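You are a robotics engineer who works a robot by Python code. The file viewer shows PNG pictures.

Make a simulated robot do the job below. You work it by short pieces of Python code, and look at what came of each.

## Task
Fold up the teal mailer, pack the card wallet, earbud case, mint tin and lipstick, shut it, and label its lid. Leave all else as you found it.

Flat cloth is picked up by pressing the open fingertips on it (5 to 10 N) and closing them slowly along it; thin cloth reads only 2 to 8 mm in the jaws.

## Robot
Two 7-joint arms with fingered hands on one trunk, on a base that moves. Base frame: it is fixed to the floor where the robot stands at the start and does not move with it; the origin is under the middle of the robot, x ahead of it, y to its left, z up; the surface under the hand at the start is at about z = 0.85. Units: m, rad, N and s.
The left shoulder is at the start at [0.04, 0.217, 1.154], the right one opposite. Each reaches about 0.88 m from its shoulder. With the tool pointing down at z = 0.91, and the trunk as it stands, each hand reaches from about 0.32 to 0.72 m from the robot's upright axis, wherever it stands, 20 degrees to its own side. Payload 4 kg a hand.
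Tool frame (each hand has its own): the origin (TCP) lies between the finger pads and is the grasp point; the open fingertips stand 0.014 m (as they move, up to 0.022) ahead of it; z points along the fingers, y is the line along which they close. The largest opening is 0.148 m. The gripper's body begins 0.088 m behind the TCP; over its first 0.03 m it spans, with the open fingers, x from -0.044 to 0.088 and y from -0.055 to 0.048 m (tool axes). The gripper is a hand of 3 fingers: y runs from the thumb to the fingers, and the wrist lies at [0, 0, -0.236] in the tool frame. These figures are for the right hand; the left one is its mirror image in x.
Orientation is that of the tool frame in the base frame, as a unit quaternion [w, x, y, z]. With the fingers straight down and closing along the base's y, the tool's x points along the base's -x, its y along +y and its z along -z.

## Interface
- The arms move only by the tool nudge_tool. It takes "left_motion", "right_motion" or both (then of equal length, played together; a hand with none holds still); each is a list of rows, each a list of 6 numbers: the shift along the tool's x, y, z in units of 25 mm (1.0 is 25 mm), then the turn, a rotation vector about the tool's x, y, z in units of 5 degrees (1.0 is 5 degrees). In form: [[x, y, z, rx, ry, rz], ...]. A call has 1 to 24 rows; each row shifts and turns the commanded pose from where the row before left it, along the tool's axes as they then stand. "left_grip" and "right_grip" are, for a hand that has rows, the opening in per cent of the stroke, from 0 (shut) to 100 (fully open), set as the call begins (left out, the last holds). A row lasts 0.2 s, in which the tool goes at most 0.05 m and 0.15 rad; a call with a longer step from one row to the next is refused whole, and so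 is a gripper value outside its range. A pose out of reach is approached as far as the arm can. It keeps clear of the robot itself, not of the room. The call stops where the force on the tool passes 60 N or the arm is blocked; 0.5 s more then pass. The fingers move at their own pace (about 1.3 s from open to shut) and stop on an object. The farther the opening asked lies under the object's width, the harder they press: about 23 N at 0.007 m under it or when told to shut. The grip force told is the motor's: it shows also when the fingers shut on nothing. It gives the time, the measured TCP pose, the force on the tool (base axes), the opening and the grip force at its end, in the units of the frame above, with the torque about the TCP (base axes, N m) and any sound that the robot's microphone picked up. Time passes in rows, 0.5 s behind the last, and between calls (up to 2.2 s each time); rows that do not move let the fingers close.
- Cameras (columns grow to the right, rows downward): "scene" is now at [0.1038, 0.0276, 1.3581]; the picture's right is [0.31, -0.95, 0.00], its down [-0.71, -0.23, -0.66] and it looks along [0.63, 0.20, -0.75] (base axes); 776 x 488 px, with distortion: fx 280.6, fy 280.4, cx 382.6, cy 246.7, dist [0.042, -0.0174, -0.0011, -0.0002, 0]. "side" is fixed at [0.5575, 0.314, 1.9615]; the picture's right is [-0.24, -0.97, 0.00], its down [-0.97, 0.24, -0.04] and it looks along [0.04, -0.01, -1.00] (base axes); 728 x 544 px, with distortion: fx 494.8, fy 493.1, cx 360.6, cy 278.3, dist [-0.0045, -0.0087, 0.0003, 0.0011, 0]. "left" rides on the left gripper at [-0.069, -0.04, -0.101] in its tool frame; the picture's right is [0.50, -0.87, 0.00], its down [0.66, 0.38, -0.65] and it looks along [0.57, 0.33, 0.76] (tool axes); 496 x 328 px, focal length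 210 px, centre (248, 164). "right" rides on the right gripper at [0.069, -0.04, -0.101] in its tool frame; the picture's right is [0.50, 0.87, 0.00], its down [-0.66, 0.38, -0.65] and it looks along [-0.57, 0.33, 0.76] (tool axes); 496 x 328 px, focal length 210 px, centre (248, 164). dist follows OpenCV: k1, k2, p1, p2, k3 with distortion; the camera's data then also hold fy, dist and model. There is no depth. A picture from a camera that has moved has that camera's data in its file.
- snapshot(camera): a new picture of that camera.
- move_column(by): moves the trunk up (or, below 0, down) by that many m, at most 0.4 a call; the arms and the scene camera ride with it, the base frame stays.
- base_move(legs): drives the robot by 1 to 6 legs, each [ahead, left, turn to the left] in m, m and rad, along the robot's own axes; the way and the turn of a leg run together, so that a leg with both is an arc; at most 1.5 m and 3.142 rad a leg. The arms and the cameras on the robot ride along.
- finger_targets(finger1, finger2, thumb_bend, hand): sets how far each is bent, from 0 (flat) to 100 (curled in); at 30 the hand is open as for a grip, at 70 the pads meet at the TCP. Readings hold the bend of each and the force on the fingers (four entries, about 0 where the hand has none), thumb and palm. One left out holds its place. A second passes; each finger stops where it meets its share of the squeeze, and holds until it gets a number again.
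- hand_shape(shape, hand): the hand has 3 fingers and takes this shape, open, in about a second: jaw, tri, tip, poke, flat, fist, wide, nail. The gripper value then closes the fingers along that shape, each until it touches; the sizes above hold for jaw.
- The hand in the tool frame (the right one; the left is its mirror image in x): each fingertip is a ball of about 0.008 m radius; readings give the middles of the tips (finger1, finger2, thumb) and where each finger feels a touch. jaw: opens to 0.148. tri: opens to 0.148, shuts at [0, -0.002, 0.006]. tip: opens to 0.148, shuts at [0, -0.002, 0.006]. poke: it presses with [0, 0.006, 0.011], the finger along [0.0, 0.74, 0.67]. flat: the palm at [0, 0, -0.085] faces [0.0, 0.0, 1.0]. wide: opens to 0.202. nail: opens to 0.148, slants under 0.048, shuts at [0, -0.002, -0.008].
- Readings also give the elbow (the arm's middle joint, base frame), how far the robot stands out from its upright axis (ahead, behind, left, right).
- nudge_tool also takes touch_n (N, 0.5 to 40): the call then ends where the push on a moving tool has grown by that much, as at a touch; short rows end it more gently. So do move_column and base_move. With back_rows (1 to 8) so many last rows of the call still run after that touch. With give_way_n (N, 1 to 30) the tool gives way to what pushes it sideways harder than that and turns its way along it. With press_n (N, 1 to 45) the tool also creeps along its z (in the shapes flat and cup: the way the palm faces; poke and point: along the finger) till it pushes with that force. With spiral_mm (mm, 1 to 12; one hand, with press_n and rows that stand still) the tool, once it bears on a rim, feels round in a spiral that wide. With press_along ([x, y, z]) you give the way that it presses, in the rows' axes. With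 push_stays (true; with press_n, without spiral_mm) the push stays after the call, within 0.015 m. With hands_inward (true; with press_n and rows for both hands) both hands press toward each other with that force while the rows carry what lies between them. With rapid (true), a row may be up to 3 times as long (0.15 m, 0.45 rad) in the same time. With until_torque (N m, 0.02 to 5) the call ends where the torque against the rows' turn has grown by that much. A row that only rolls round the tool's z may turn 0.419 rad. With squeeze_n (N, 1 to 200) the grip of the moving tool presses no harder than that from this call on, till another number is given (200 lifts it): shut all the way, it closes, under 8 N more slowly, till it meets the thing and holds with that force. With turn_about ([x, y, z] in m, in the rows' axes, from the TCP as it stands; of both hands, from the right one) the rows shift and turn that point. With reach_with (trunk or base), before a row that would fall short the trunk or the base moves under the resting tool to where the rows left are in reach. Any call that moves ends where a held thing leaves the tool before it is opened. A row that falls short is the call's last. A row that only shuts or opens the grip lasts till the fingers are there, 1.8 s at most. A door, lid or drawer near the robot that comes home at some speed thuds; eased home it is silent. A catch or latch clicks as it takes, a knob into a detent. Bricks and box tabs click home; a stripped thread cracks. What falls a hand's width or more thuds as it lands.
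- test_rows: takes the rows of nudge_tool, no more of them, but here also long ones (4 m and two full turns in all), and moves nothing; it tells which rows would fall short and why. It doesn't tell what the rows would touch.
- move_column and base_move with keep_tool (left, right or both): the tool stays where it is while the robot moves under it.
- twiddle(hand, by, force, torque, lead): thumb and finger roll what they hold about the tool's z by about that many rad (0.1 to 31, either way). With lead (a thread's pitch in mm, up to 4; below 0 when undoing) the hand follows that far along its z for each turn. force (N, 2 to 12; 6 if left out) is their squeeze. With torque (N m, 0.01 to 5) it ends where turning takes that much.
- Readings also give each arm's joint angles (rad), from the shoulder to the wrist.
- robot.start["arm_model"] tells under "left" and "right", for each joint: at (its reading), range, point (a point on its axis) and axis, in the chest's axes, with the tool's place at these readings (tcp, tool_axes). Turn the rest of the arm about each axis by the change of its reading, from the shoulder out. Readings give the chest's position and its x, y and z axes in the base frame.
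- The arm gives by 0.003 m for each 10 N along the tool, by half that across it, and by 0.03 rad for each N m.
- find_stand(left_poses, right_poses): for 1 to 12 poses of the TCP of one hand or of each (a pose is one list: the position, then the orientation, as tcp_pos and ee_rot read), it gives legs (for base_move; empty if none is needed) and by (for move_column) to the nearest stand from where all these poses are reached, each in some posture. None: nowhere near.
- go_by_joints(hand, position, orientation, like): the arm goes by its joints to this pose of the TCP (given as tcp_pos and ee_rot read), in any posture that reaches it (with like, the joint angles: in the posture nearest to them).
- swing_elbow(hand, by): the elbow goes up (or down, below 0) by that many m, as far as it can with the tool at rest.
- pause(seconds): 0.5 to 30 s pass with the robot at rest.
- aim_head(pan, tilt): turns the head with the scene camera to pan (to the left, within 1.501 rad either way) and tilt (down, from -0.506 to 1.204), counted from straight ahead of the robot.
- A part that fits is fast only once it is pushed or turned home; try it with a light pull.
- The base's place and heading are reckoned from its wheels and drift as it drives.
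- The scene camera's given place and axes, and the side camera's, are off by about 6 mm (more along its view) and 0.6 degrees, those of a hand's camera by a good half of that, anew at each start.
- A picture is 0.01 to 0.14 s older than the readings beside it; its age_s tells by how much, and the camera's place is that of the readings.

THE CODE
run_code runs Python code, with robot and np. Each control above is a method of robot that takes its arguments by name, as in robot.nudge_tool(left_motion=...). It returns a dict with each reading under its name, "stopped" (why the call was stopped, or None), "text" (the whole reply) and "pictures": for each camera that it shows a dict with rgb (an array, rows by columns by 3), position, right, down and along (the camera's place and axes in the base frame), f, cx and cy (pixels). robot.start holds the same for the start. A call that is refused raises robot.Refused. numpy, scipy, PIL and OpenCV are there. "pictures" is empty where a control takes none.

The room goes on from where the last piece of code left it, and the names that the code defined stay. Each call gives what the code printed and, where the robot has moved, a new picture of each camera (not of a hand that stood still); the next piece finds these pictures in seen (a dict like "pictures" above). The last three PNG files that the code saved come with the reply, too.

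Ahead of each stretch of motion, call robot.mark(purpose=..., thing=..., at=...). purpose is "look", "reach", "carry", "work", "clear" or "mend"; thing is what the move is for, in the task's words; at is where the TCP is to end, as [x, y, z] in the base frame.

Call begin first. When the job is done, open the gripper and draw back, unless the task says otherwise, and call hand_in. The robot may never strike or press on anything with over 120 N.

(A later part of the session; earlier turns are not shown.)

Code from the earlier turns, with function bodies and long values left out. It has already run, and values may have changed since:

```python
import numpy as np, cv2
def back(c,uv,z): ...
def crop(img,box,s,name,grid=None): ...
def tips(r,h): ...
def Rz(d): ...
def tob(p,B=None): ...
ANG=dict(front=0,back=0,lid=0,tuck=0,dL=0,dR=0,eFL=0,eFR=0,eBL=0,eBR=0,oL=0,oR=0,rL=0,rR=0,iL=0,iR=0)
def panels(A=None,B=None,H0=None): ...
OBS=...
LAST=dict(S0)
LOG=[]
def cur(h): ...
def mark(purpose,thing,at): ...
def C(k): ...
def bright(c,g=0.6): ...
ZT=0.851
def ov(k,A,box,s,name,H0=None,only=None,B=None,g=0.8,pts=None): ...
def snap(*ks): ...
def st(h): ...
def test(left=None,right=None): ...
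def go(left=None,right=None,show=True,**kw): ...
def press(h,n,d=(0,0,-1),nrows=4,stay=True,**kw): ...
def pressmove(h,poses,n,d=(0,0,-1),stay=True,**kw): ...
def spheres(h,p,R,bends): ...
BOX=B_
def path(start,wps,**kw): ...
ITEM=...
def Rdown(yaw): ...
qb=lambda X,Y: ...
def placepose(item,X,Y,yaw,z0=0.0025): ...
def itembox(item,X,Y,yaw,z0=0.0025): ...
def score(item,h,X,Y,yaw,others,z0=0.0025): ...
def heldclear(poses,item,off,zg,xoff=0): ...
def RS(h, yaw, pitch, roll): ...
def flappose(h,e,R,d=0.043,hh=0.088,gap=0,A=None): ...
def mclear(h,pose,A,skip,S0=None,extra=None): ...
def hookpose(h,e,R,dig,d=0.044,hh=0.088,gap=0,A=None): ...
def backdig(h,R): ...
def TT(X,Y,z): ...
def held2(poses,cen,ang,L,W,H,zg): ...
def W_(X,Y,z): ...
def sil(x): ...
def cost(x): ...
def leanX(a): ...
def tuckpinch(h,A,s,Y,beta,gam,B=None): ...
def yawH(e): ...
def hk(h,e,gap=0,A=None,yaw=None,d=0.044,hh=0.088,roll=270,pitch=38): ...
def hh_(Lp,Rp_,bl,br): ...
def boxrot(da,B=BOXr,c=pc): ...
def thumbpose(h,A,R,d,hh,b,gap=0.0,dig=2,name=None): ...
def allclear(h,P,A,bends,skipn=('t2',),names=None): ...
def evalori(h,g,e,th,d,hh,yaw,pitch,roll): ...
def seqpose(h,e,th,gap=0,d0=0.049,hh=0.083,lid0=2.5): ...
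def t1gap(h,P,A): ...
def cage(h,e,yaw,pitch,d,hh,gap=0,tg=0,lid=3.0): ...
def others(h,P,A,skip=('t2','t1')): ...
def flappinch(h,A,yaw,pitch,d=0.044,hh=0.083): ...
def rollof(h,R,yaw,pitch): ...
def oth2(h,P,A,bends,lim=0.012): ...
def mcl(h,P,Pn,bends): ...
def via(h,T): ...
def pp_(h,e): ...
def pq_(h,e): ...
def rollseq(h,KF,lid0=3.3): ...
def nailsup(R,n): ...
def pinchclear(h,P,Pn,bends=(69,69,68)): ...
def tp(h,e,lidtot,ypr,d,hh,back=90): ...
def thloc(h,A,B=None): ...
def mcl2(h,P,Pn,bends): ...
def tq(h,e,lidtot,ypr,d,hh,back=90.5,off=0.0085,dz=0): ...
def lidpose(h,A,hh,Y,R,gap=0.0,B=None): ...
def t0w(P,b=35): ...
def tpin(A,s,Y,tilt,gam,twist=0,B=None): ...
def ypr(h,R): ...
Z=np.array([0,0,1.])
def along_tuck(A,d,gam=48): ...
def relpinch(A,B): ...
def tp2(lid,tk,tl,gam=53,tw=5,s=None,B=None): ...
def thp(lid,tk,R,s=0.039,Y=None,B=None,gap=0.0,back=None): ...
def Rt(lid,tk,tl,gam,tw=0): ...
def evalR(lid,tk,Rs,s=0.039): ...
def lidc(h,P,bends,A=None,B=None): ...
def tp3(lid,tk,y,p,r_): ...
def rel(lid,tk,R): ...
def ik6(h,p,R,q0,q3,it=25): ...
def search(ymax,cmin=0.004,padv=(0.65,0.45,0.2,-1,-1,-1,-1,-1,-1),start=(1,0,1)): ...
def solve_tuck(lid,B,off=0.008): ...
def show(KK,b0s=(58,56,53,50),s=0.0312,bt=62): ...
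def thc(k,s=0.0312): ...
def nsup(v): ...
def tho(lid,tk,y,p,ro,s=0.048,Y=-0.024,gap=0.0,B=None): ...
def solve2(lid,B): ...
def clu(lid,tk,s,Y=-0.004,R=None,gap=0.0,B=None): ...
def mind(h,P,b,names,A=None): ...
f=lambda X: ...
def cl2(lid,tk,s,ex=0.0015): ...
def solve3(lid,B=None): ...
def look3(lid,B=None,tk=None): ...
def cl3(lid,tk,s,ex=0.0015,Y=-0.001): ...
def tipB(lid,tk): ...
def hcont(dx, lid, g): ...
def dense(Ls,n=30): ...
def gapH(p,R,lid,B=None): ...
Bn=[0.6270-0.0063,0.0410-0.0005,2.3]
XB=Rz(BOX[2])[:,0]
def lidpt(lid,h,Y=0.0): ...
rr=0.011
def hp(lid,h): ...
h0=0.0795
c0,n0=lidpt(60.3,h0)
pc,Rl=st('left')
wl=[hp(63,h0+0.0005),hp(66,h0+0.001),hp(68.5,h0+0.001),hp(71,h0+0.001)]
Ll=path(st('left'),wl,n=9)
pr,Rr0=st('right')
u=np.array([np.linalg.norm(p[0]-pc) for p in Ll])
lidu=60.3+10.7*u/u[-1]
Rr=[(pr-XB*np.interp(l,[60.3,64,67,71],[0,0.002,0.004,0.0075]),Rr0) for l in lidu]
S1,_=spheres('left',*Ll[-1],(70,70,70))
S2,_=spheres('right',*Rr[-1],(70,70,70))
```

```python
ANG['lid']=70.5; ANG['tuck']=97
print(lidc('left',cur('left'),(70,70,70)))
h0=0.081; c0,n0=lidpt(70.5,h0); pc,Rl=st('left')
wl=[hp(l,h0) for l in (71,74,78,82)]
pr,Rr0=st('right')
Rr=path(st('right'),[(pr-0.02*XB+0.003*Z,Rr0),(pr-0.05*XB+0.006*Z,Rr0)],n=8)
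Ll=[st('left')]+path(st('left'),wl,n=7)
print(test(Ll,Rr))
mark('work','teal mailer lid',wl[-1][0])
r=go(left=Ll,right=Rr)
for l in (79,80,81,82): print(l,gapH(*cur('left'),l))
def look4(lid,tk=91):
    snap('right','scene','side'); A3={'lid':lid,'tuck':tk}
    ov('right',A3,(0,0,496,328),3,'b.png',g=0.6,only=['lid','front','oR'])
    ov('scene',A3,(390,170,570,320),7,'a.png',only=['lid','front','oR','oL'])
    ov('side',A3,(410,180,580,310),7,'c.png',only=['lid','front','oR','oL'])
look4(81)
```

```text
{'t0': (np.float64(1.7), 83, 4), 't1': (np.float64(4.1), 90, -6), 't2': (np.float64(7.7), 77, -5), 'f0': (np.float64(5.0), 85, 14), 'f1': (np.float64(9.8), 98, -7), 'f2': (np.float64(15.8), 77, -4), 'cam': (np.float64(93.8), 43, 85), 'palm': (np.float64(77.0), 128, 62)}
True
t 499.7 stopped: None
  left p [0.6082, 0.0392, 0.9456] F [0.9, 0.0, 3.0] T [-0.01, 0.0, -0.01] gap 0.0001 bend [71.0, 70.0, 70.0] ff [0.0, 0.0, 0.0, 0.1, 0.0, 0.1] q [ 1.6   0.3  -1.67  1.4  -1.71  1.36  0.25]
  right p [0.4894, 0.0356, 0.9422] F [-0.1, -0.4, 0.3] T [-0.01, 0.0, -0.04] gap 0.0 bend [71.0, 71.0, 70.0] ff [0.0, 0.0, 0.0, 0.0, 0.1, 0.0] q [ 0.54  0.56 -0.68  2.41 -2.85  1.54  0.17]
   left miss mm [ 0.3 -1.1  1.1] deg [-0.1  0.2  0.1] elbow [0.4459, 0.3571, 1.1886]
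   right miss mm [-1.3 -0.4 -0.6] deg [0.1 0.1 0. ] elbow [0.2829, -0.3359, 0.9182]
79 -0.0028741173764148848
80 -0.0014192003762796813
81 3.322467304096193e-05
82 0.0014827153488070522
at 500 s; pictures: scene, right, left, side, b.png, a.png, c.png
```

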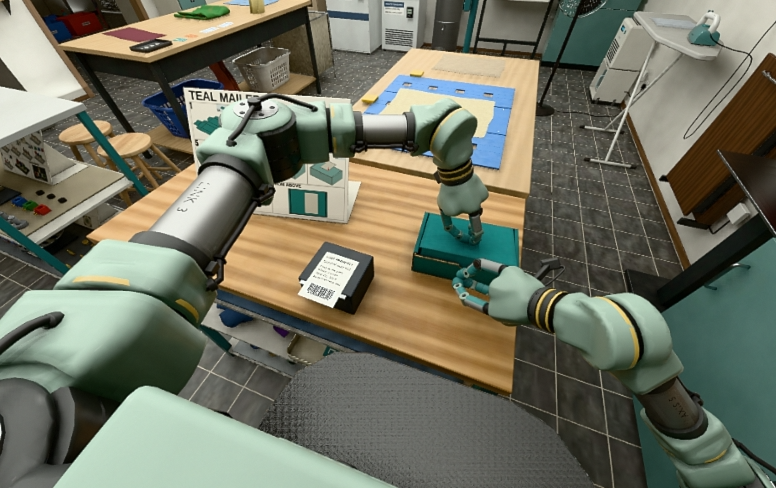

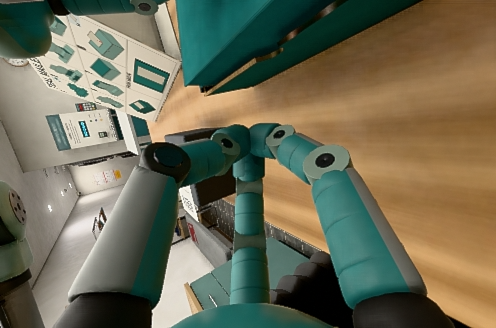

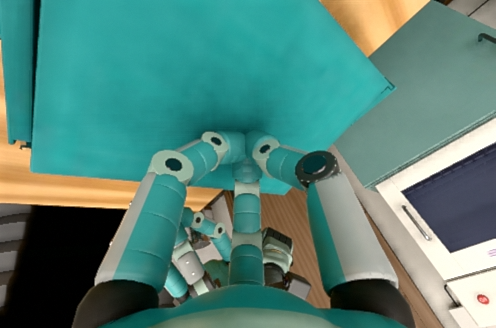

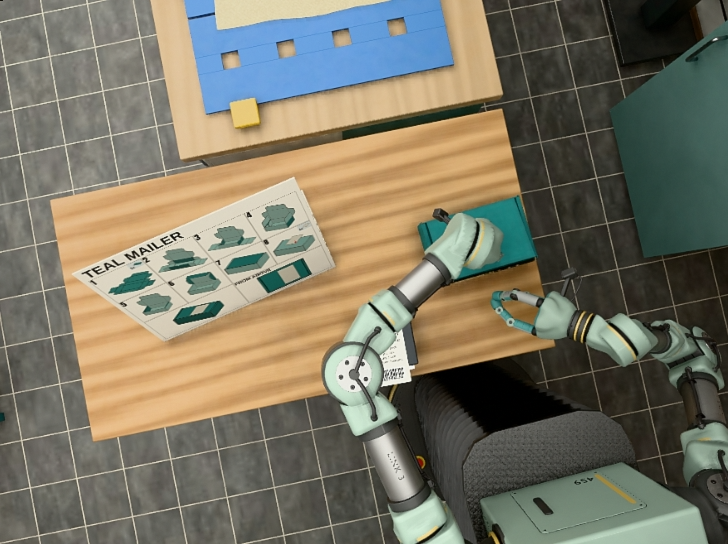

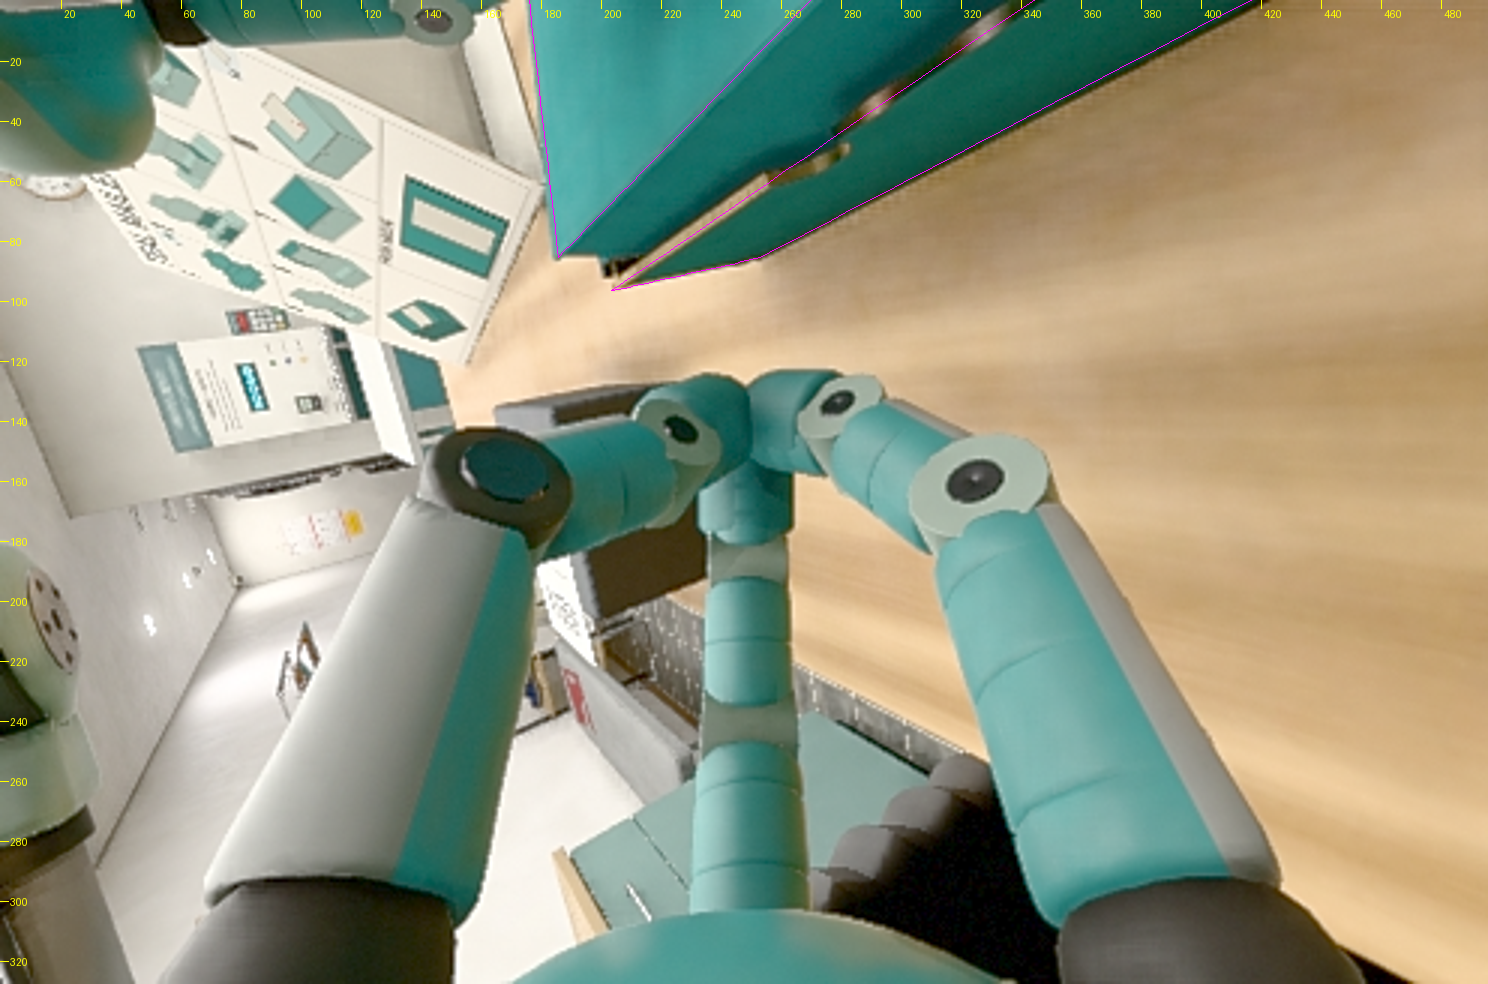

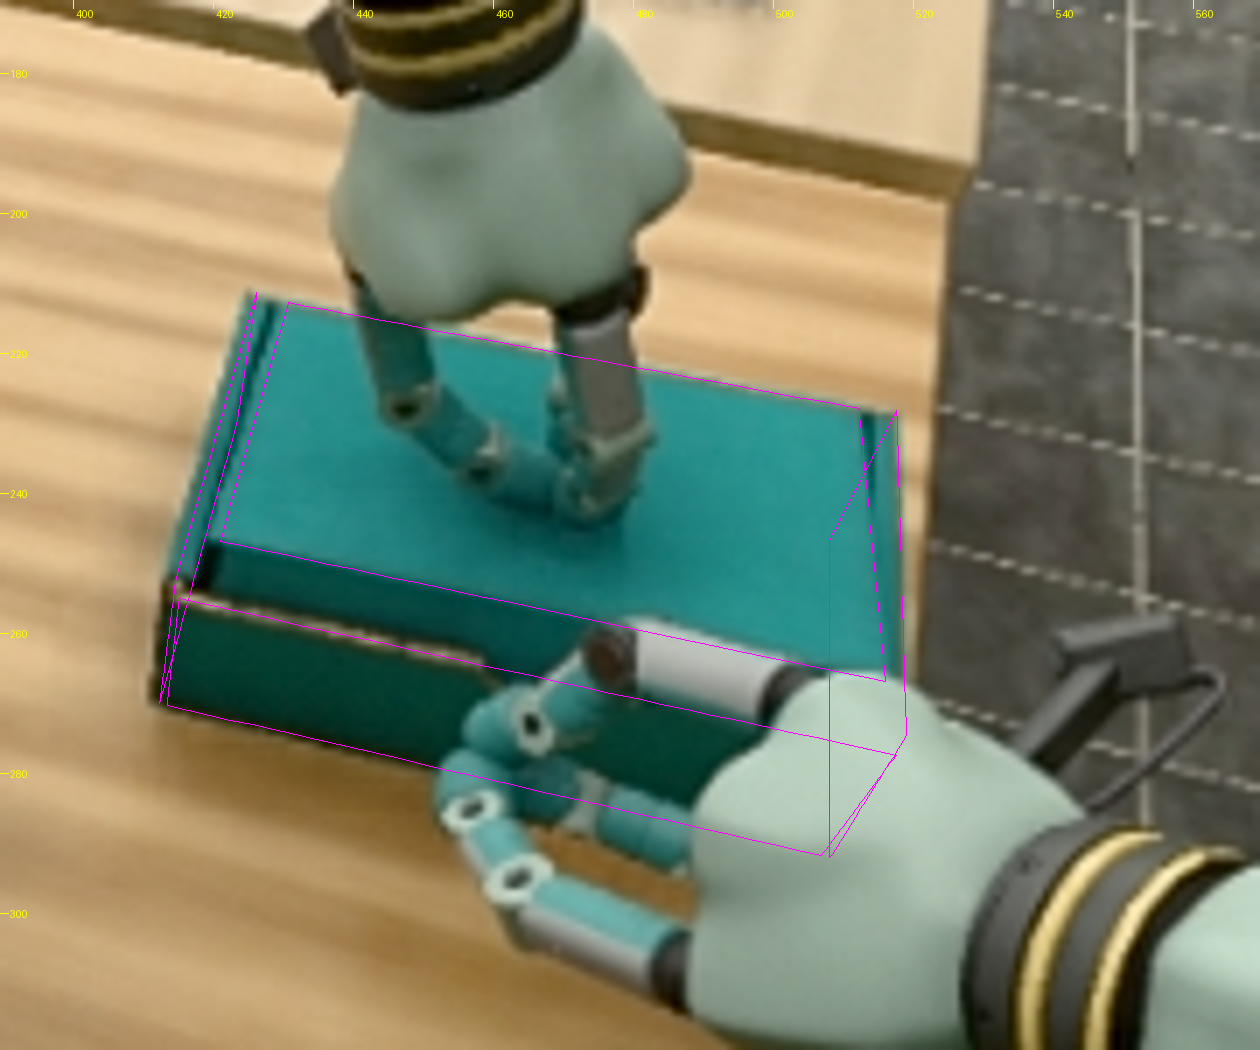

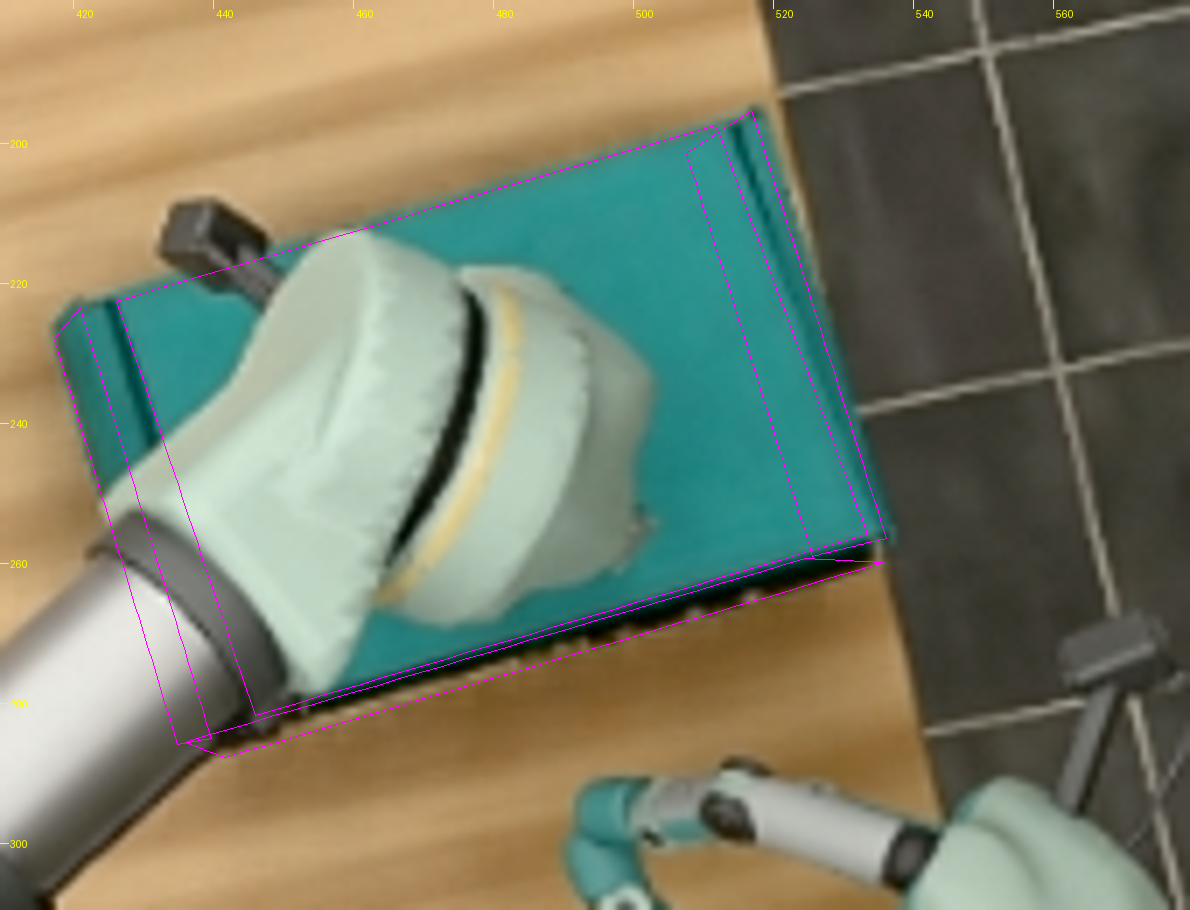

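```python
ANG['lid']=81.3; ANG['tuck']=91
h0=0.081; c0,n0=lidpt(81.3,h0); pc,Rl=st('left')
wl=[hp(l,h0) for l in (84,87,90,93,95.5)]
Ll=path(st('left'),wl,n=9,ease=False)
mark('work','teal mailer lid',wl[-2][0])
r=go(left=Ll,touch_n=8)
for l in (86,88,90,92,94): print(l,gapH(*cur('left'),l))
look4(91,90)
```

```text
t 501.9 stopped: stopped in row 8 (left hand): the force on the tool changed by as much as was asked; the commanded pose now lies on the row's line, as far along as the tool got
  left p [0.6052, 0.0401, 0.9368] F [0.0, -0.6, 3.3] T [0.02, 0.01, 0.0] gap 0.0001 bend [71.0, 70.0, 70.0] ff [0.1, 0.0, 0.1, 0.0, 0.0, 0.0] q [ 1.58  0.31 -1.67  1.41 -1.72  1.34  0.26]
  ( right [0.4897, 0.0357, 0.9418] F [0.4, 0.5, -0.6] )
   left miss mm [ 0.5  0.  13. ] deg [-0.3 -0.1  0.2] elbow [0.4427, 0.3609, 1.1841]
86 -0.0017247121103092906
88 0.0012179112246012325
90 0.00414735460105606
92 0.007060048943547156
94 0.00995244558268435
at 502 s; pictures: scene, left, side, b.png, a.png, c.png
```

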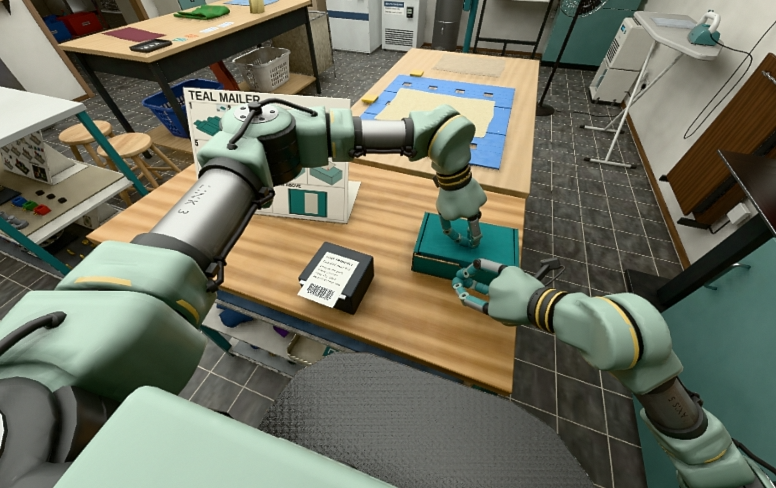

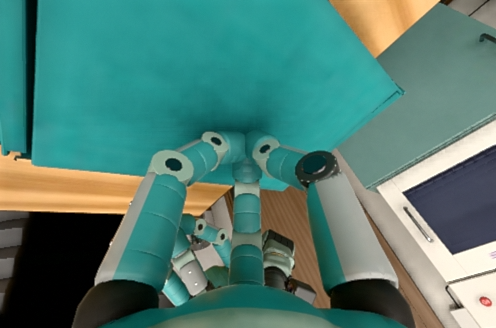

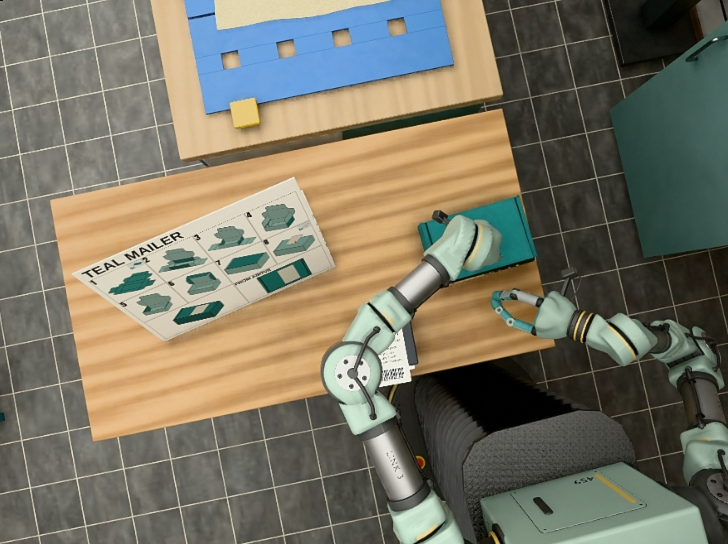

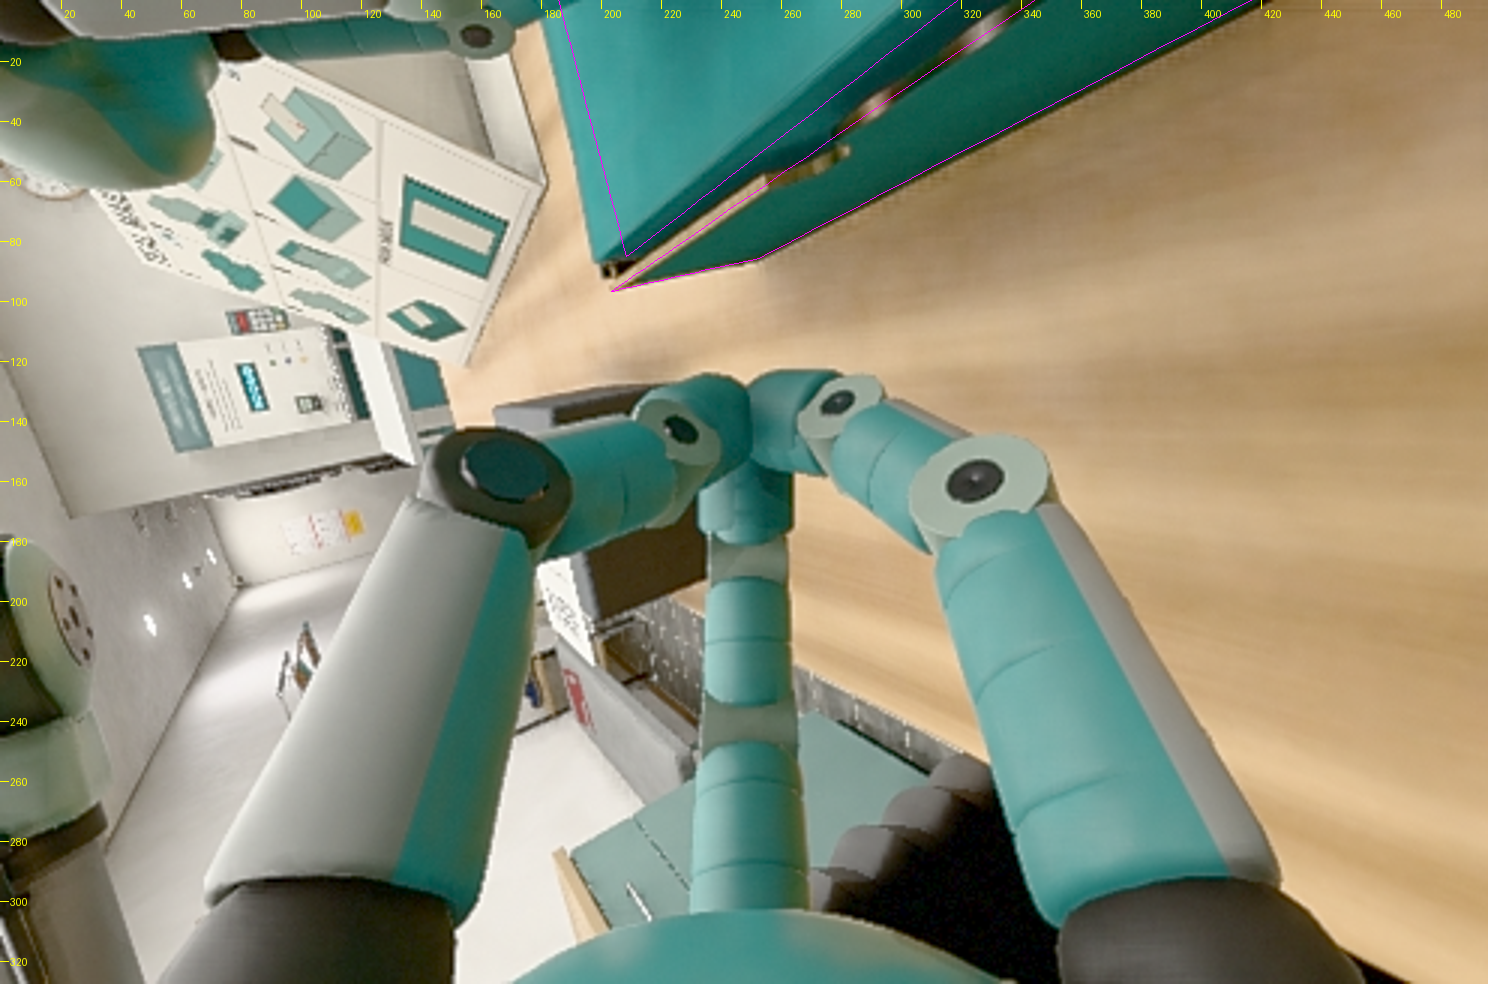

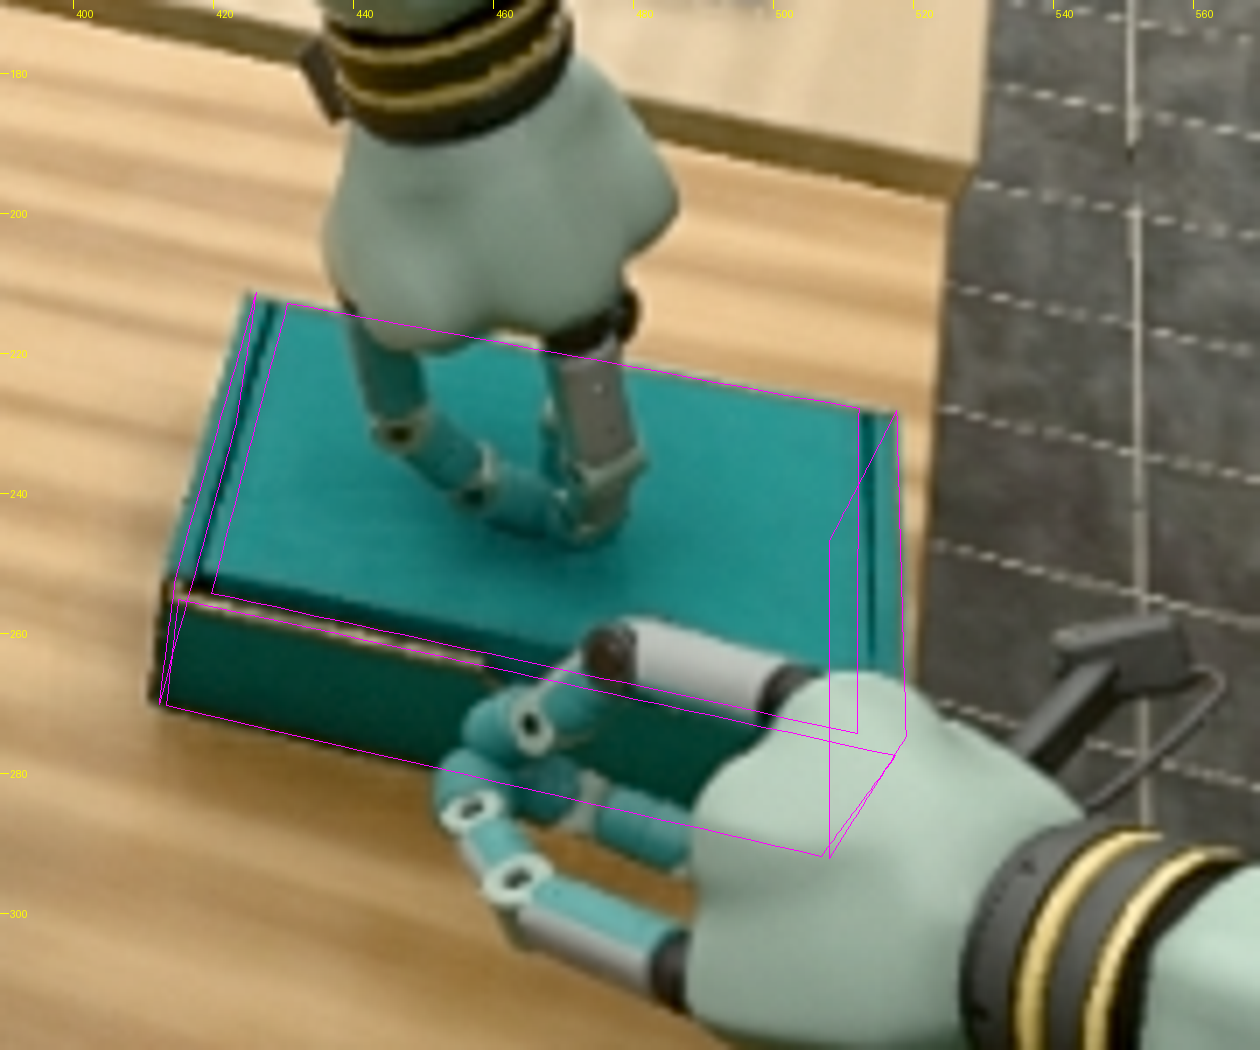

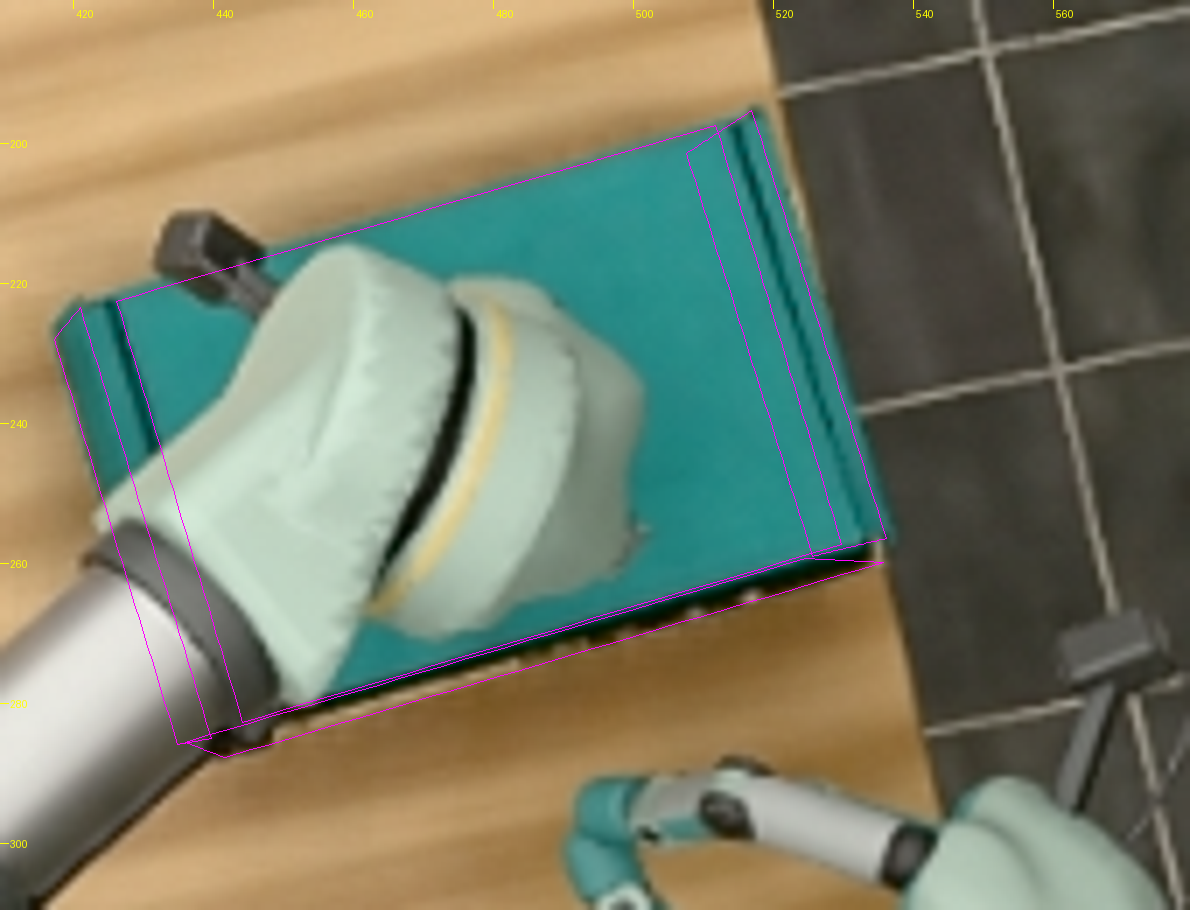

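```python
print(len(LOG))
for i,r_ in enumerate(LOG):
    if i>len(LOG)-95: print(i,r_.get('t'),list(r_.get('pictures',{}).keys()),end=' | ')
print()
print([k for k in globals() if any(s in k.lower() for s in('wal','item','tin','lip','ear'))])
print(OBS)
```

```text
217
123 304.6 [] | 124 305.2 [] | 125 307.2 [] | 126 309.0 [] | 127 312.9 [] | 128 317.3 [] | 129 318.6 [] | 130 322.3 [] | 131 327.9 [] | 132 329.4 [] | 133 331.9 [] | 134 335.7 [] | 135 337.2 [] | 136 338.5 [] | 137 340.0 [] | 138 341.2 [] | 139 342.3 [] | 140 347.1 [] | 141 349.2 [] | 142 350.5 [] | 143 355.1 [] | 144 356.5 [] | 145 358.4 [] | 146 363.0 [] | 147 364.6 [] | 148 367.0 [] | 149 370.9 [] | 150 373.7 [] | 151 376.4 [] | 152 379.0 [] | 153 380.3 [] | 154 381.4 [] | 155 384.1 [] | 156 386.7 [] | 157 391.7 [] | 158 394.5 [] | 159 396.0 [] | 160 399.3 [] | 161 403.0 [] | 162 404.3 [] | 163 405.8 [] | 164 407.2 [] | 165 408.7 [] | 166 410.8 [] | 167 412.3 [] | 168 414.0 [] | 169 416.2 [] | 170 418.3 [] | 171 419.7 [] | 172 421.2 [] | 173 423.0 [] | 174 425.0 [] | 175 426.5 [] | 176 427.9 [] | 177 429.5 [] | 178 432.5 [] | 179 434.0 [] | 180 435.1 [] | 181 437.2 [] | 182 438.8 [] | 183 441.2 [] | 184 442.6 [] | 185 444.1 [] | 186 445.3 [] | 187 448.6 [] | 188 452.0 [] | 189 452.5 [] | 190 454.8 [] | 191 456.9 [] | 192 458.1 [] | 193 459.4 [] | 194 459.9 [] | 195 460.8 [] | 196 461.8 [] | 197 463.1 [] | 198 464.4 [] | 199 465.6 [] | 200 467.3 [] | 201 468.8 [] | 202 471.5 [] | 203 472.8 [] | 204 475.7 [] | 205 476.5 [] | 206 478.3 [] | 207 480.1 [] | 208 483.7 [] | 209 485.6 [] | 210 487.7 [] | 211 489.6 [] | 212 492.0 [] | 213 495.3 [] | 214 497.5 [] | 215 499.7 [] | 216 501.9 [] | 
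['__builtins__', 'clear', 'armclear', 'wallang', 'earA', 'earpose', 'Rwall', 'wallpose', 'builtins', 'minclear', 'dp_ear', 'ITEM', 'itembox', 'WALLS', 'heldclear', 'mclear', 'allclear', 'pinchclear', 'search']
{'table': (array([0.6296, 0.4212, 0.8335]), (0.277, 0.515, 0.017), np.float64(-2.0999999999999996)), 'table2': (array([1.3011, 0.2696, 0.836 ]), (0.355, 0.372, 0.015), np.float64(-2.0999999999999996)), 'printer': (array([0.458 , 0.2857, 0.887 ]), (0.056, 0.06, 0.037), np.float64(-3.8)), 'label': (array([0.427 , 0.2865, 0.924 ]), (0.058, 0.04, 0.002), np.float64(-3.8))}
at 502 s; pictures: none, as the robot has not moved
```

```python
print(ITEM)
import os,glob
print(sorted([(round(os.path.getmtime(f))%100000,f) for f in glob.glob('*.png')]))
def iscam(v): return isinstance(v,dict) and 'rgb' in v
for k,v in list(globals().items()):
    if iscam(v): print(k,v['rgb'].shape,np.round(v['position'],3))
    elif isinstance(v,dict) and any(iscam(x) for x in v.values()): print(k,'dict',[kk for kk,x in v.items() if iscam(x)])
    elif isinstance(v,dict) and 'pictures' in v and v['pictures']: print(k,'res',v.get('t'),list(v['pictures']))
print(LAST['text'])
```

```text
{'wallet': (0.492, -0.0272, -9.0, 0.094, 0.0575, 0.012), 'lipstick': (0.492, 0.137, 1.7, 0.068, 0.019, 0.018), 'tin': (0.4509, 0.4164, 22.0, 0.057, 0.042, 0.015), 'earbud': (0.51, 0.531, 89.0, 0.057, 0.043, 0.022)}
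[(43117, 'd2.png'), (43605, 's.png'), (43607, 'l.png'), (43623, 'd.png'), (43623, 'r.png'), (52557, 'b.png'), (52558, 'a.png'), (52559, 'c.png')]
seen dict ['scene', 'right', 'left', 'side']
P0 dict ['scene', 'right', 'left', 'side']
im (328, 496, 3) [ 0.622 -0.217  0.938]
cc (488, 776, 3) [0.103 0.028 1.36 ]
LAST res 501.9 ['scene', 'right', 'left', 'side']
cd (544, 728, 3) [0.558 0.319 1.963]
t: 501.9
left_tcp_pos: [0.6052, 0.0401, 0.9368]
left_ee_rot: [-0.108, -0.547, 0.814, -0.161]
left_contact_force: [0.0, -0.6, 3.3]
left_wrist_torque: [0.02, 0.01, 0.0]
left_finger_gap: 0.0001
left_finger_force: 22.7
left_shape: jaw
left_bend: [71.0, 70.0, 70.0]
left_finger forces: [0.1, 0.0, 0.1, 0.0, 0.0, 0.0]
left_fingertips: [[-0.0037, 0.0051, 0.0051], [0.0059, 0.0032, 0.0072], [0.0002, -0.005, 0.0059]]
left_joint angles: [1.585, 0.309, -1.672, 1.41, -1.724, 1.339, 0.265]
left_elbow: [0.4427, 0.3609, 1.1841]
right_tcp_pos: [0.4897, 0.0357, 0.9418]
right_ee_rot: [-0.465, 0.781, -0.412, 0.063]
right_contact_force: [0.4, 0.5, -0.6]
right_wrist_torque: [-0.02, -0.01, 0.0]
right_finger_gap: 0.0
right_finger_force: 22.9
right_shape: jaw
right_bend: [71.0, 71.0, 70.0]
right_finger forces: [0.0, 0.0, 0.0, 0.1, 0.0, 0.0]
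right_fingertips: [[0.0055, 0.0028, 0.0063], [-0.0043, 0.0035, 0.0065], [0.0011, -0.0056, 0.0055]]
right_joint angles: [0.536, 0.553, -0.686, 2.407, -2.852, 1.536, 0.168]
right_elbow: [0.2803, -0.3333, 0.9144]
left joints allow a turn about the tool's z of: [3.142, -2.793]
trunk travel left (down, up): [-0.352, 0.154]
robot x, y, heading: [0.0507, 0.0536, 0.011]
stands out: [0.643, 0.276, 0.367, 0.47]
chest position: [0.0584, 0.0532, 1.1807]
chest axes: [[0.9999, 0.0162, -0.0046], [-0.0162, 0.9999, 0.0005], [0.0046, -0.0005, 1.0]]
head pan, tilt: [0.314, 0.841]
stopped in row 8 (left hand): the force on the tool changed by as much as was asked; the commanded pose now lies on the row's line, as far along as the tool got
at 502 s; pictures: none, as the robot has not moved
```

```python
c=C('scene')
for uv in [(426.5,251),(426.5,254),(452,256)]: print(uv,np.round(tob(back(c,[uv],ZT+0.0145)[0])[0],4))
mark('work','teal mailer lid',cur('left')[0]-0.003*Z)
r=press('left',10,nrows=6,stay=True)
for l in (86,88,90,92): print(l,gapH(*cur('left'),l))
print(tob(tips(LAST,'left')))
snap('right','scene','side','left')
crop(bright(C('right'),0.7)['rgb'],(170,0,330,110),8,'b.png')
crop(bright(C('left'),0.8)['rgb'],(0,100,160,210),8,'c.png')
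ov('scene',{'lid':88.5,'tuck':90},(400,200,530,300),9,'a.png',only=['lid','front','oR','oL'])
```

```text
(426.5, 251) [-0.013   0.0849  0.0145]
(426.5, 254) [-0.0223  0.0832  0.0145]
(452, 256) [-0.0116  0.0239  0.0145]
t 503.2 stopped: None
  left p [0.605, 0.0407, 0.9367] F [2.6, 0.1, 8.8] T [-0.06, 0.07, 0.03] gap 0.0001 bend [71.0, 70.0, 70.0] ff [0.0, 0.0, 0.0, 0.0, 0.1, 0.0] q [ 1.59  0.3  -1.67  1.41 -1.73  1.34  0.27]
  ( right [0.4891, 0.0358, 0.942] F [-0.2, 0.3, -0.2] )
86 -0.0018166034203949259
88 0.0011310675062152467
90 0.0040656642800633285
92 0.006983611547020381
[[-0.0191  0.0037  0.079 ]
 [-0.0207 -0.0069  0.0806]
 [-0.0116 -0.0039  0.081 ]]
at 503 s; pictures: scene, side, b.png, c.png, a.png
```

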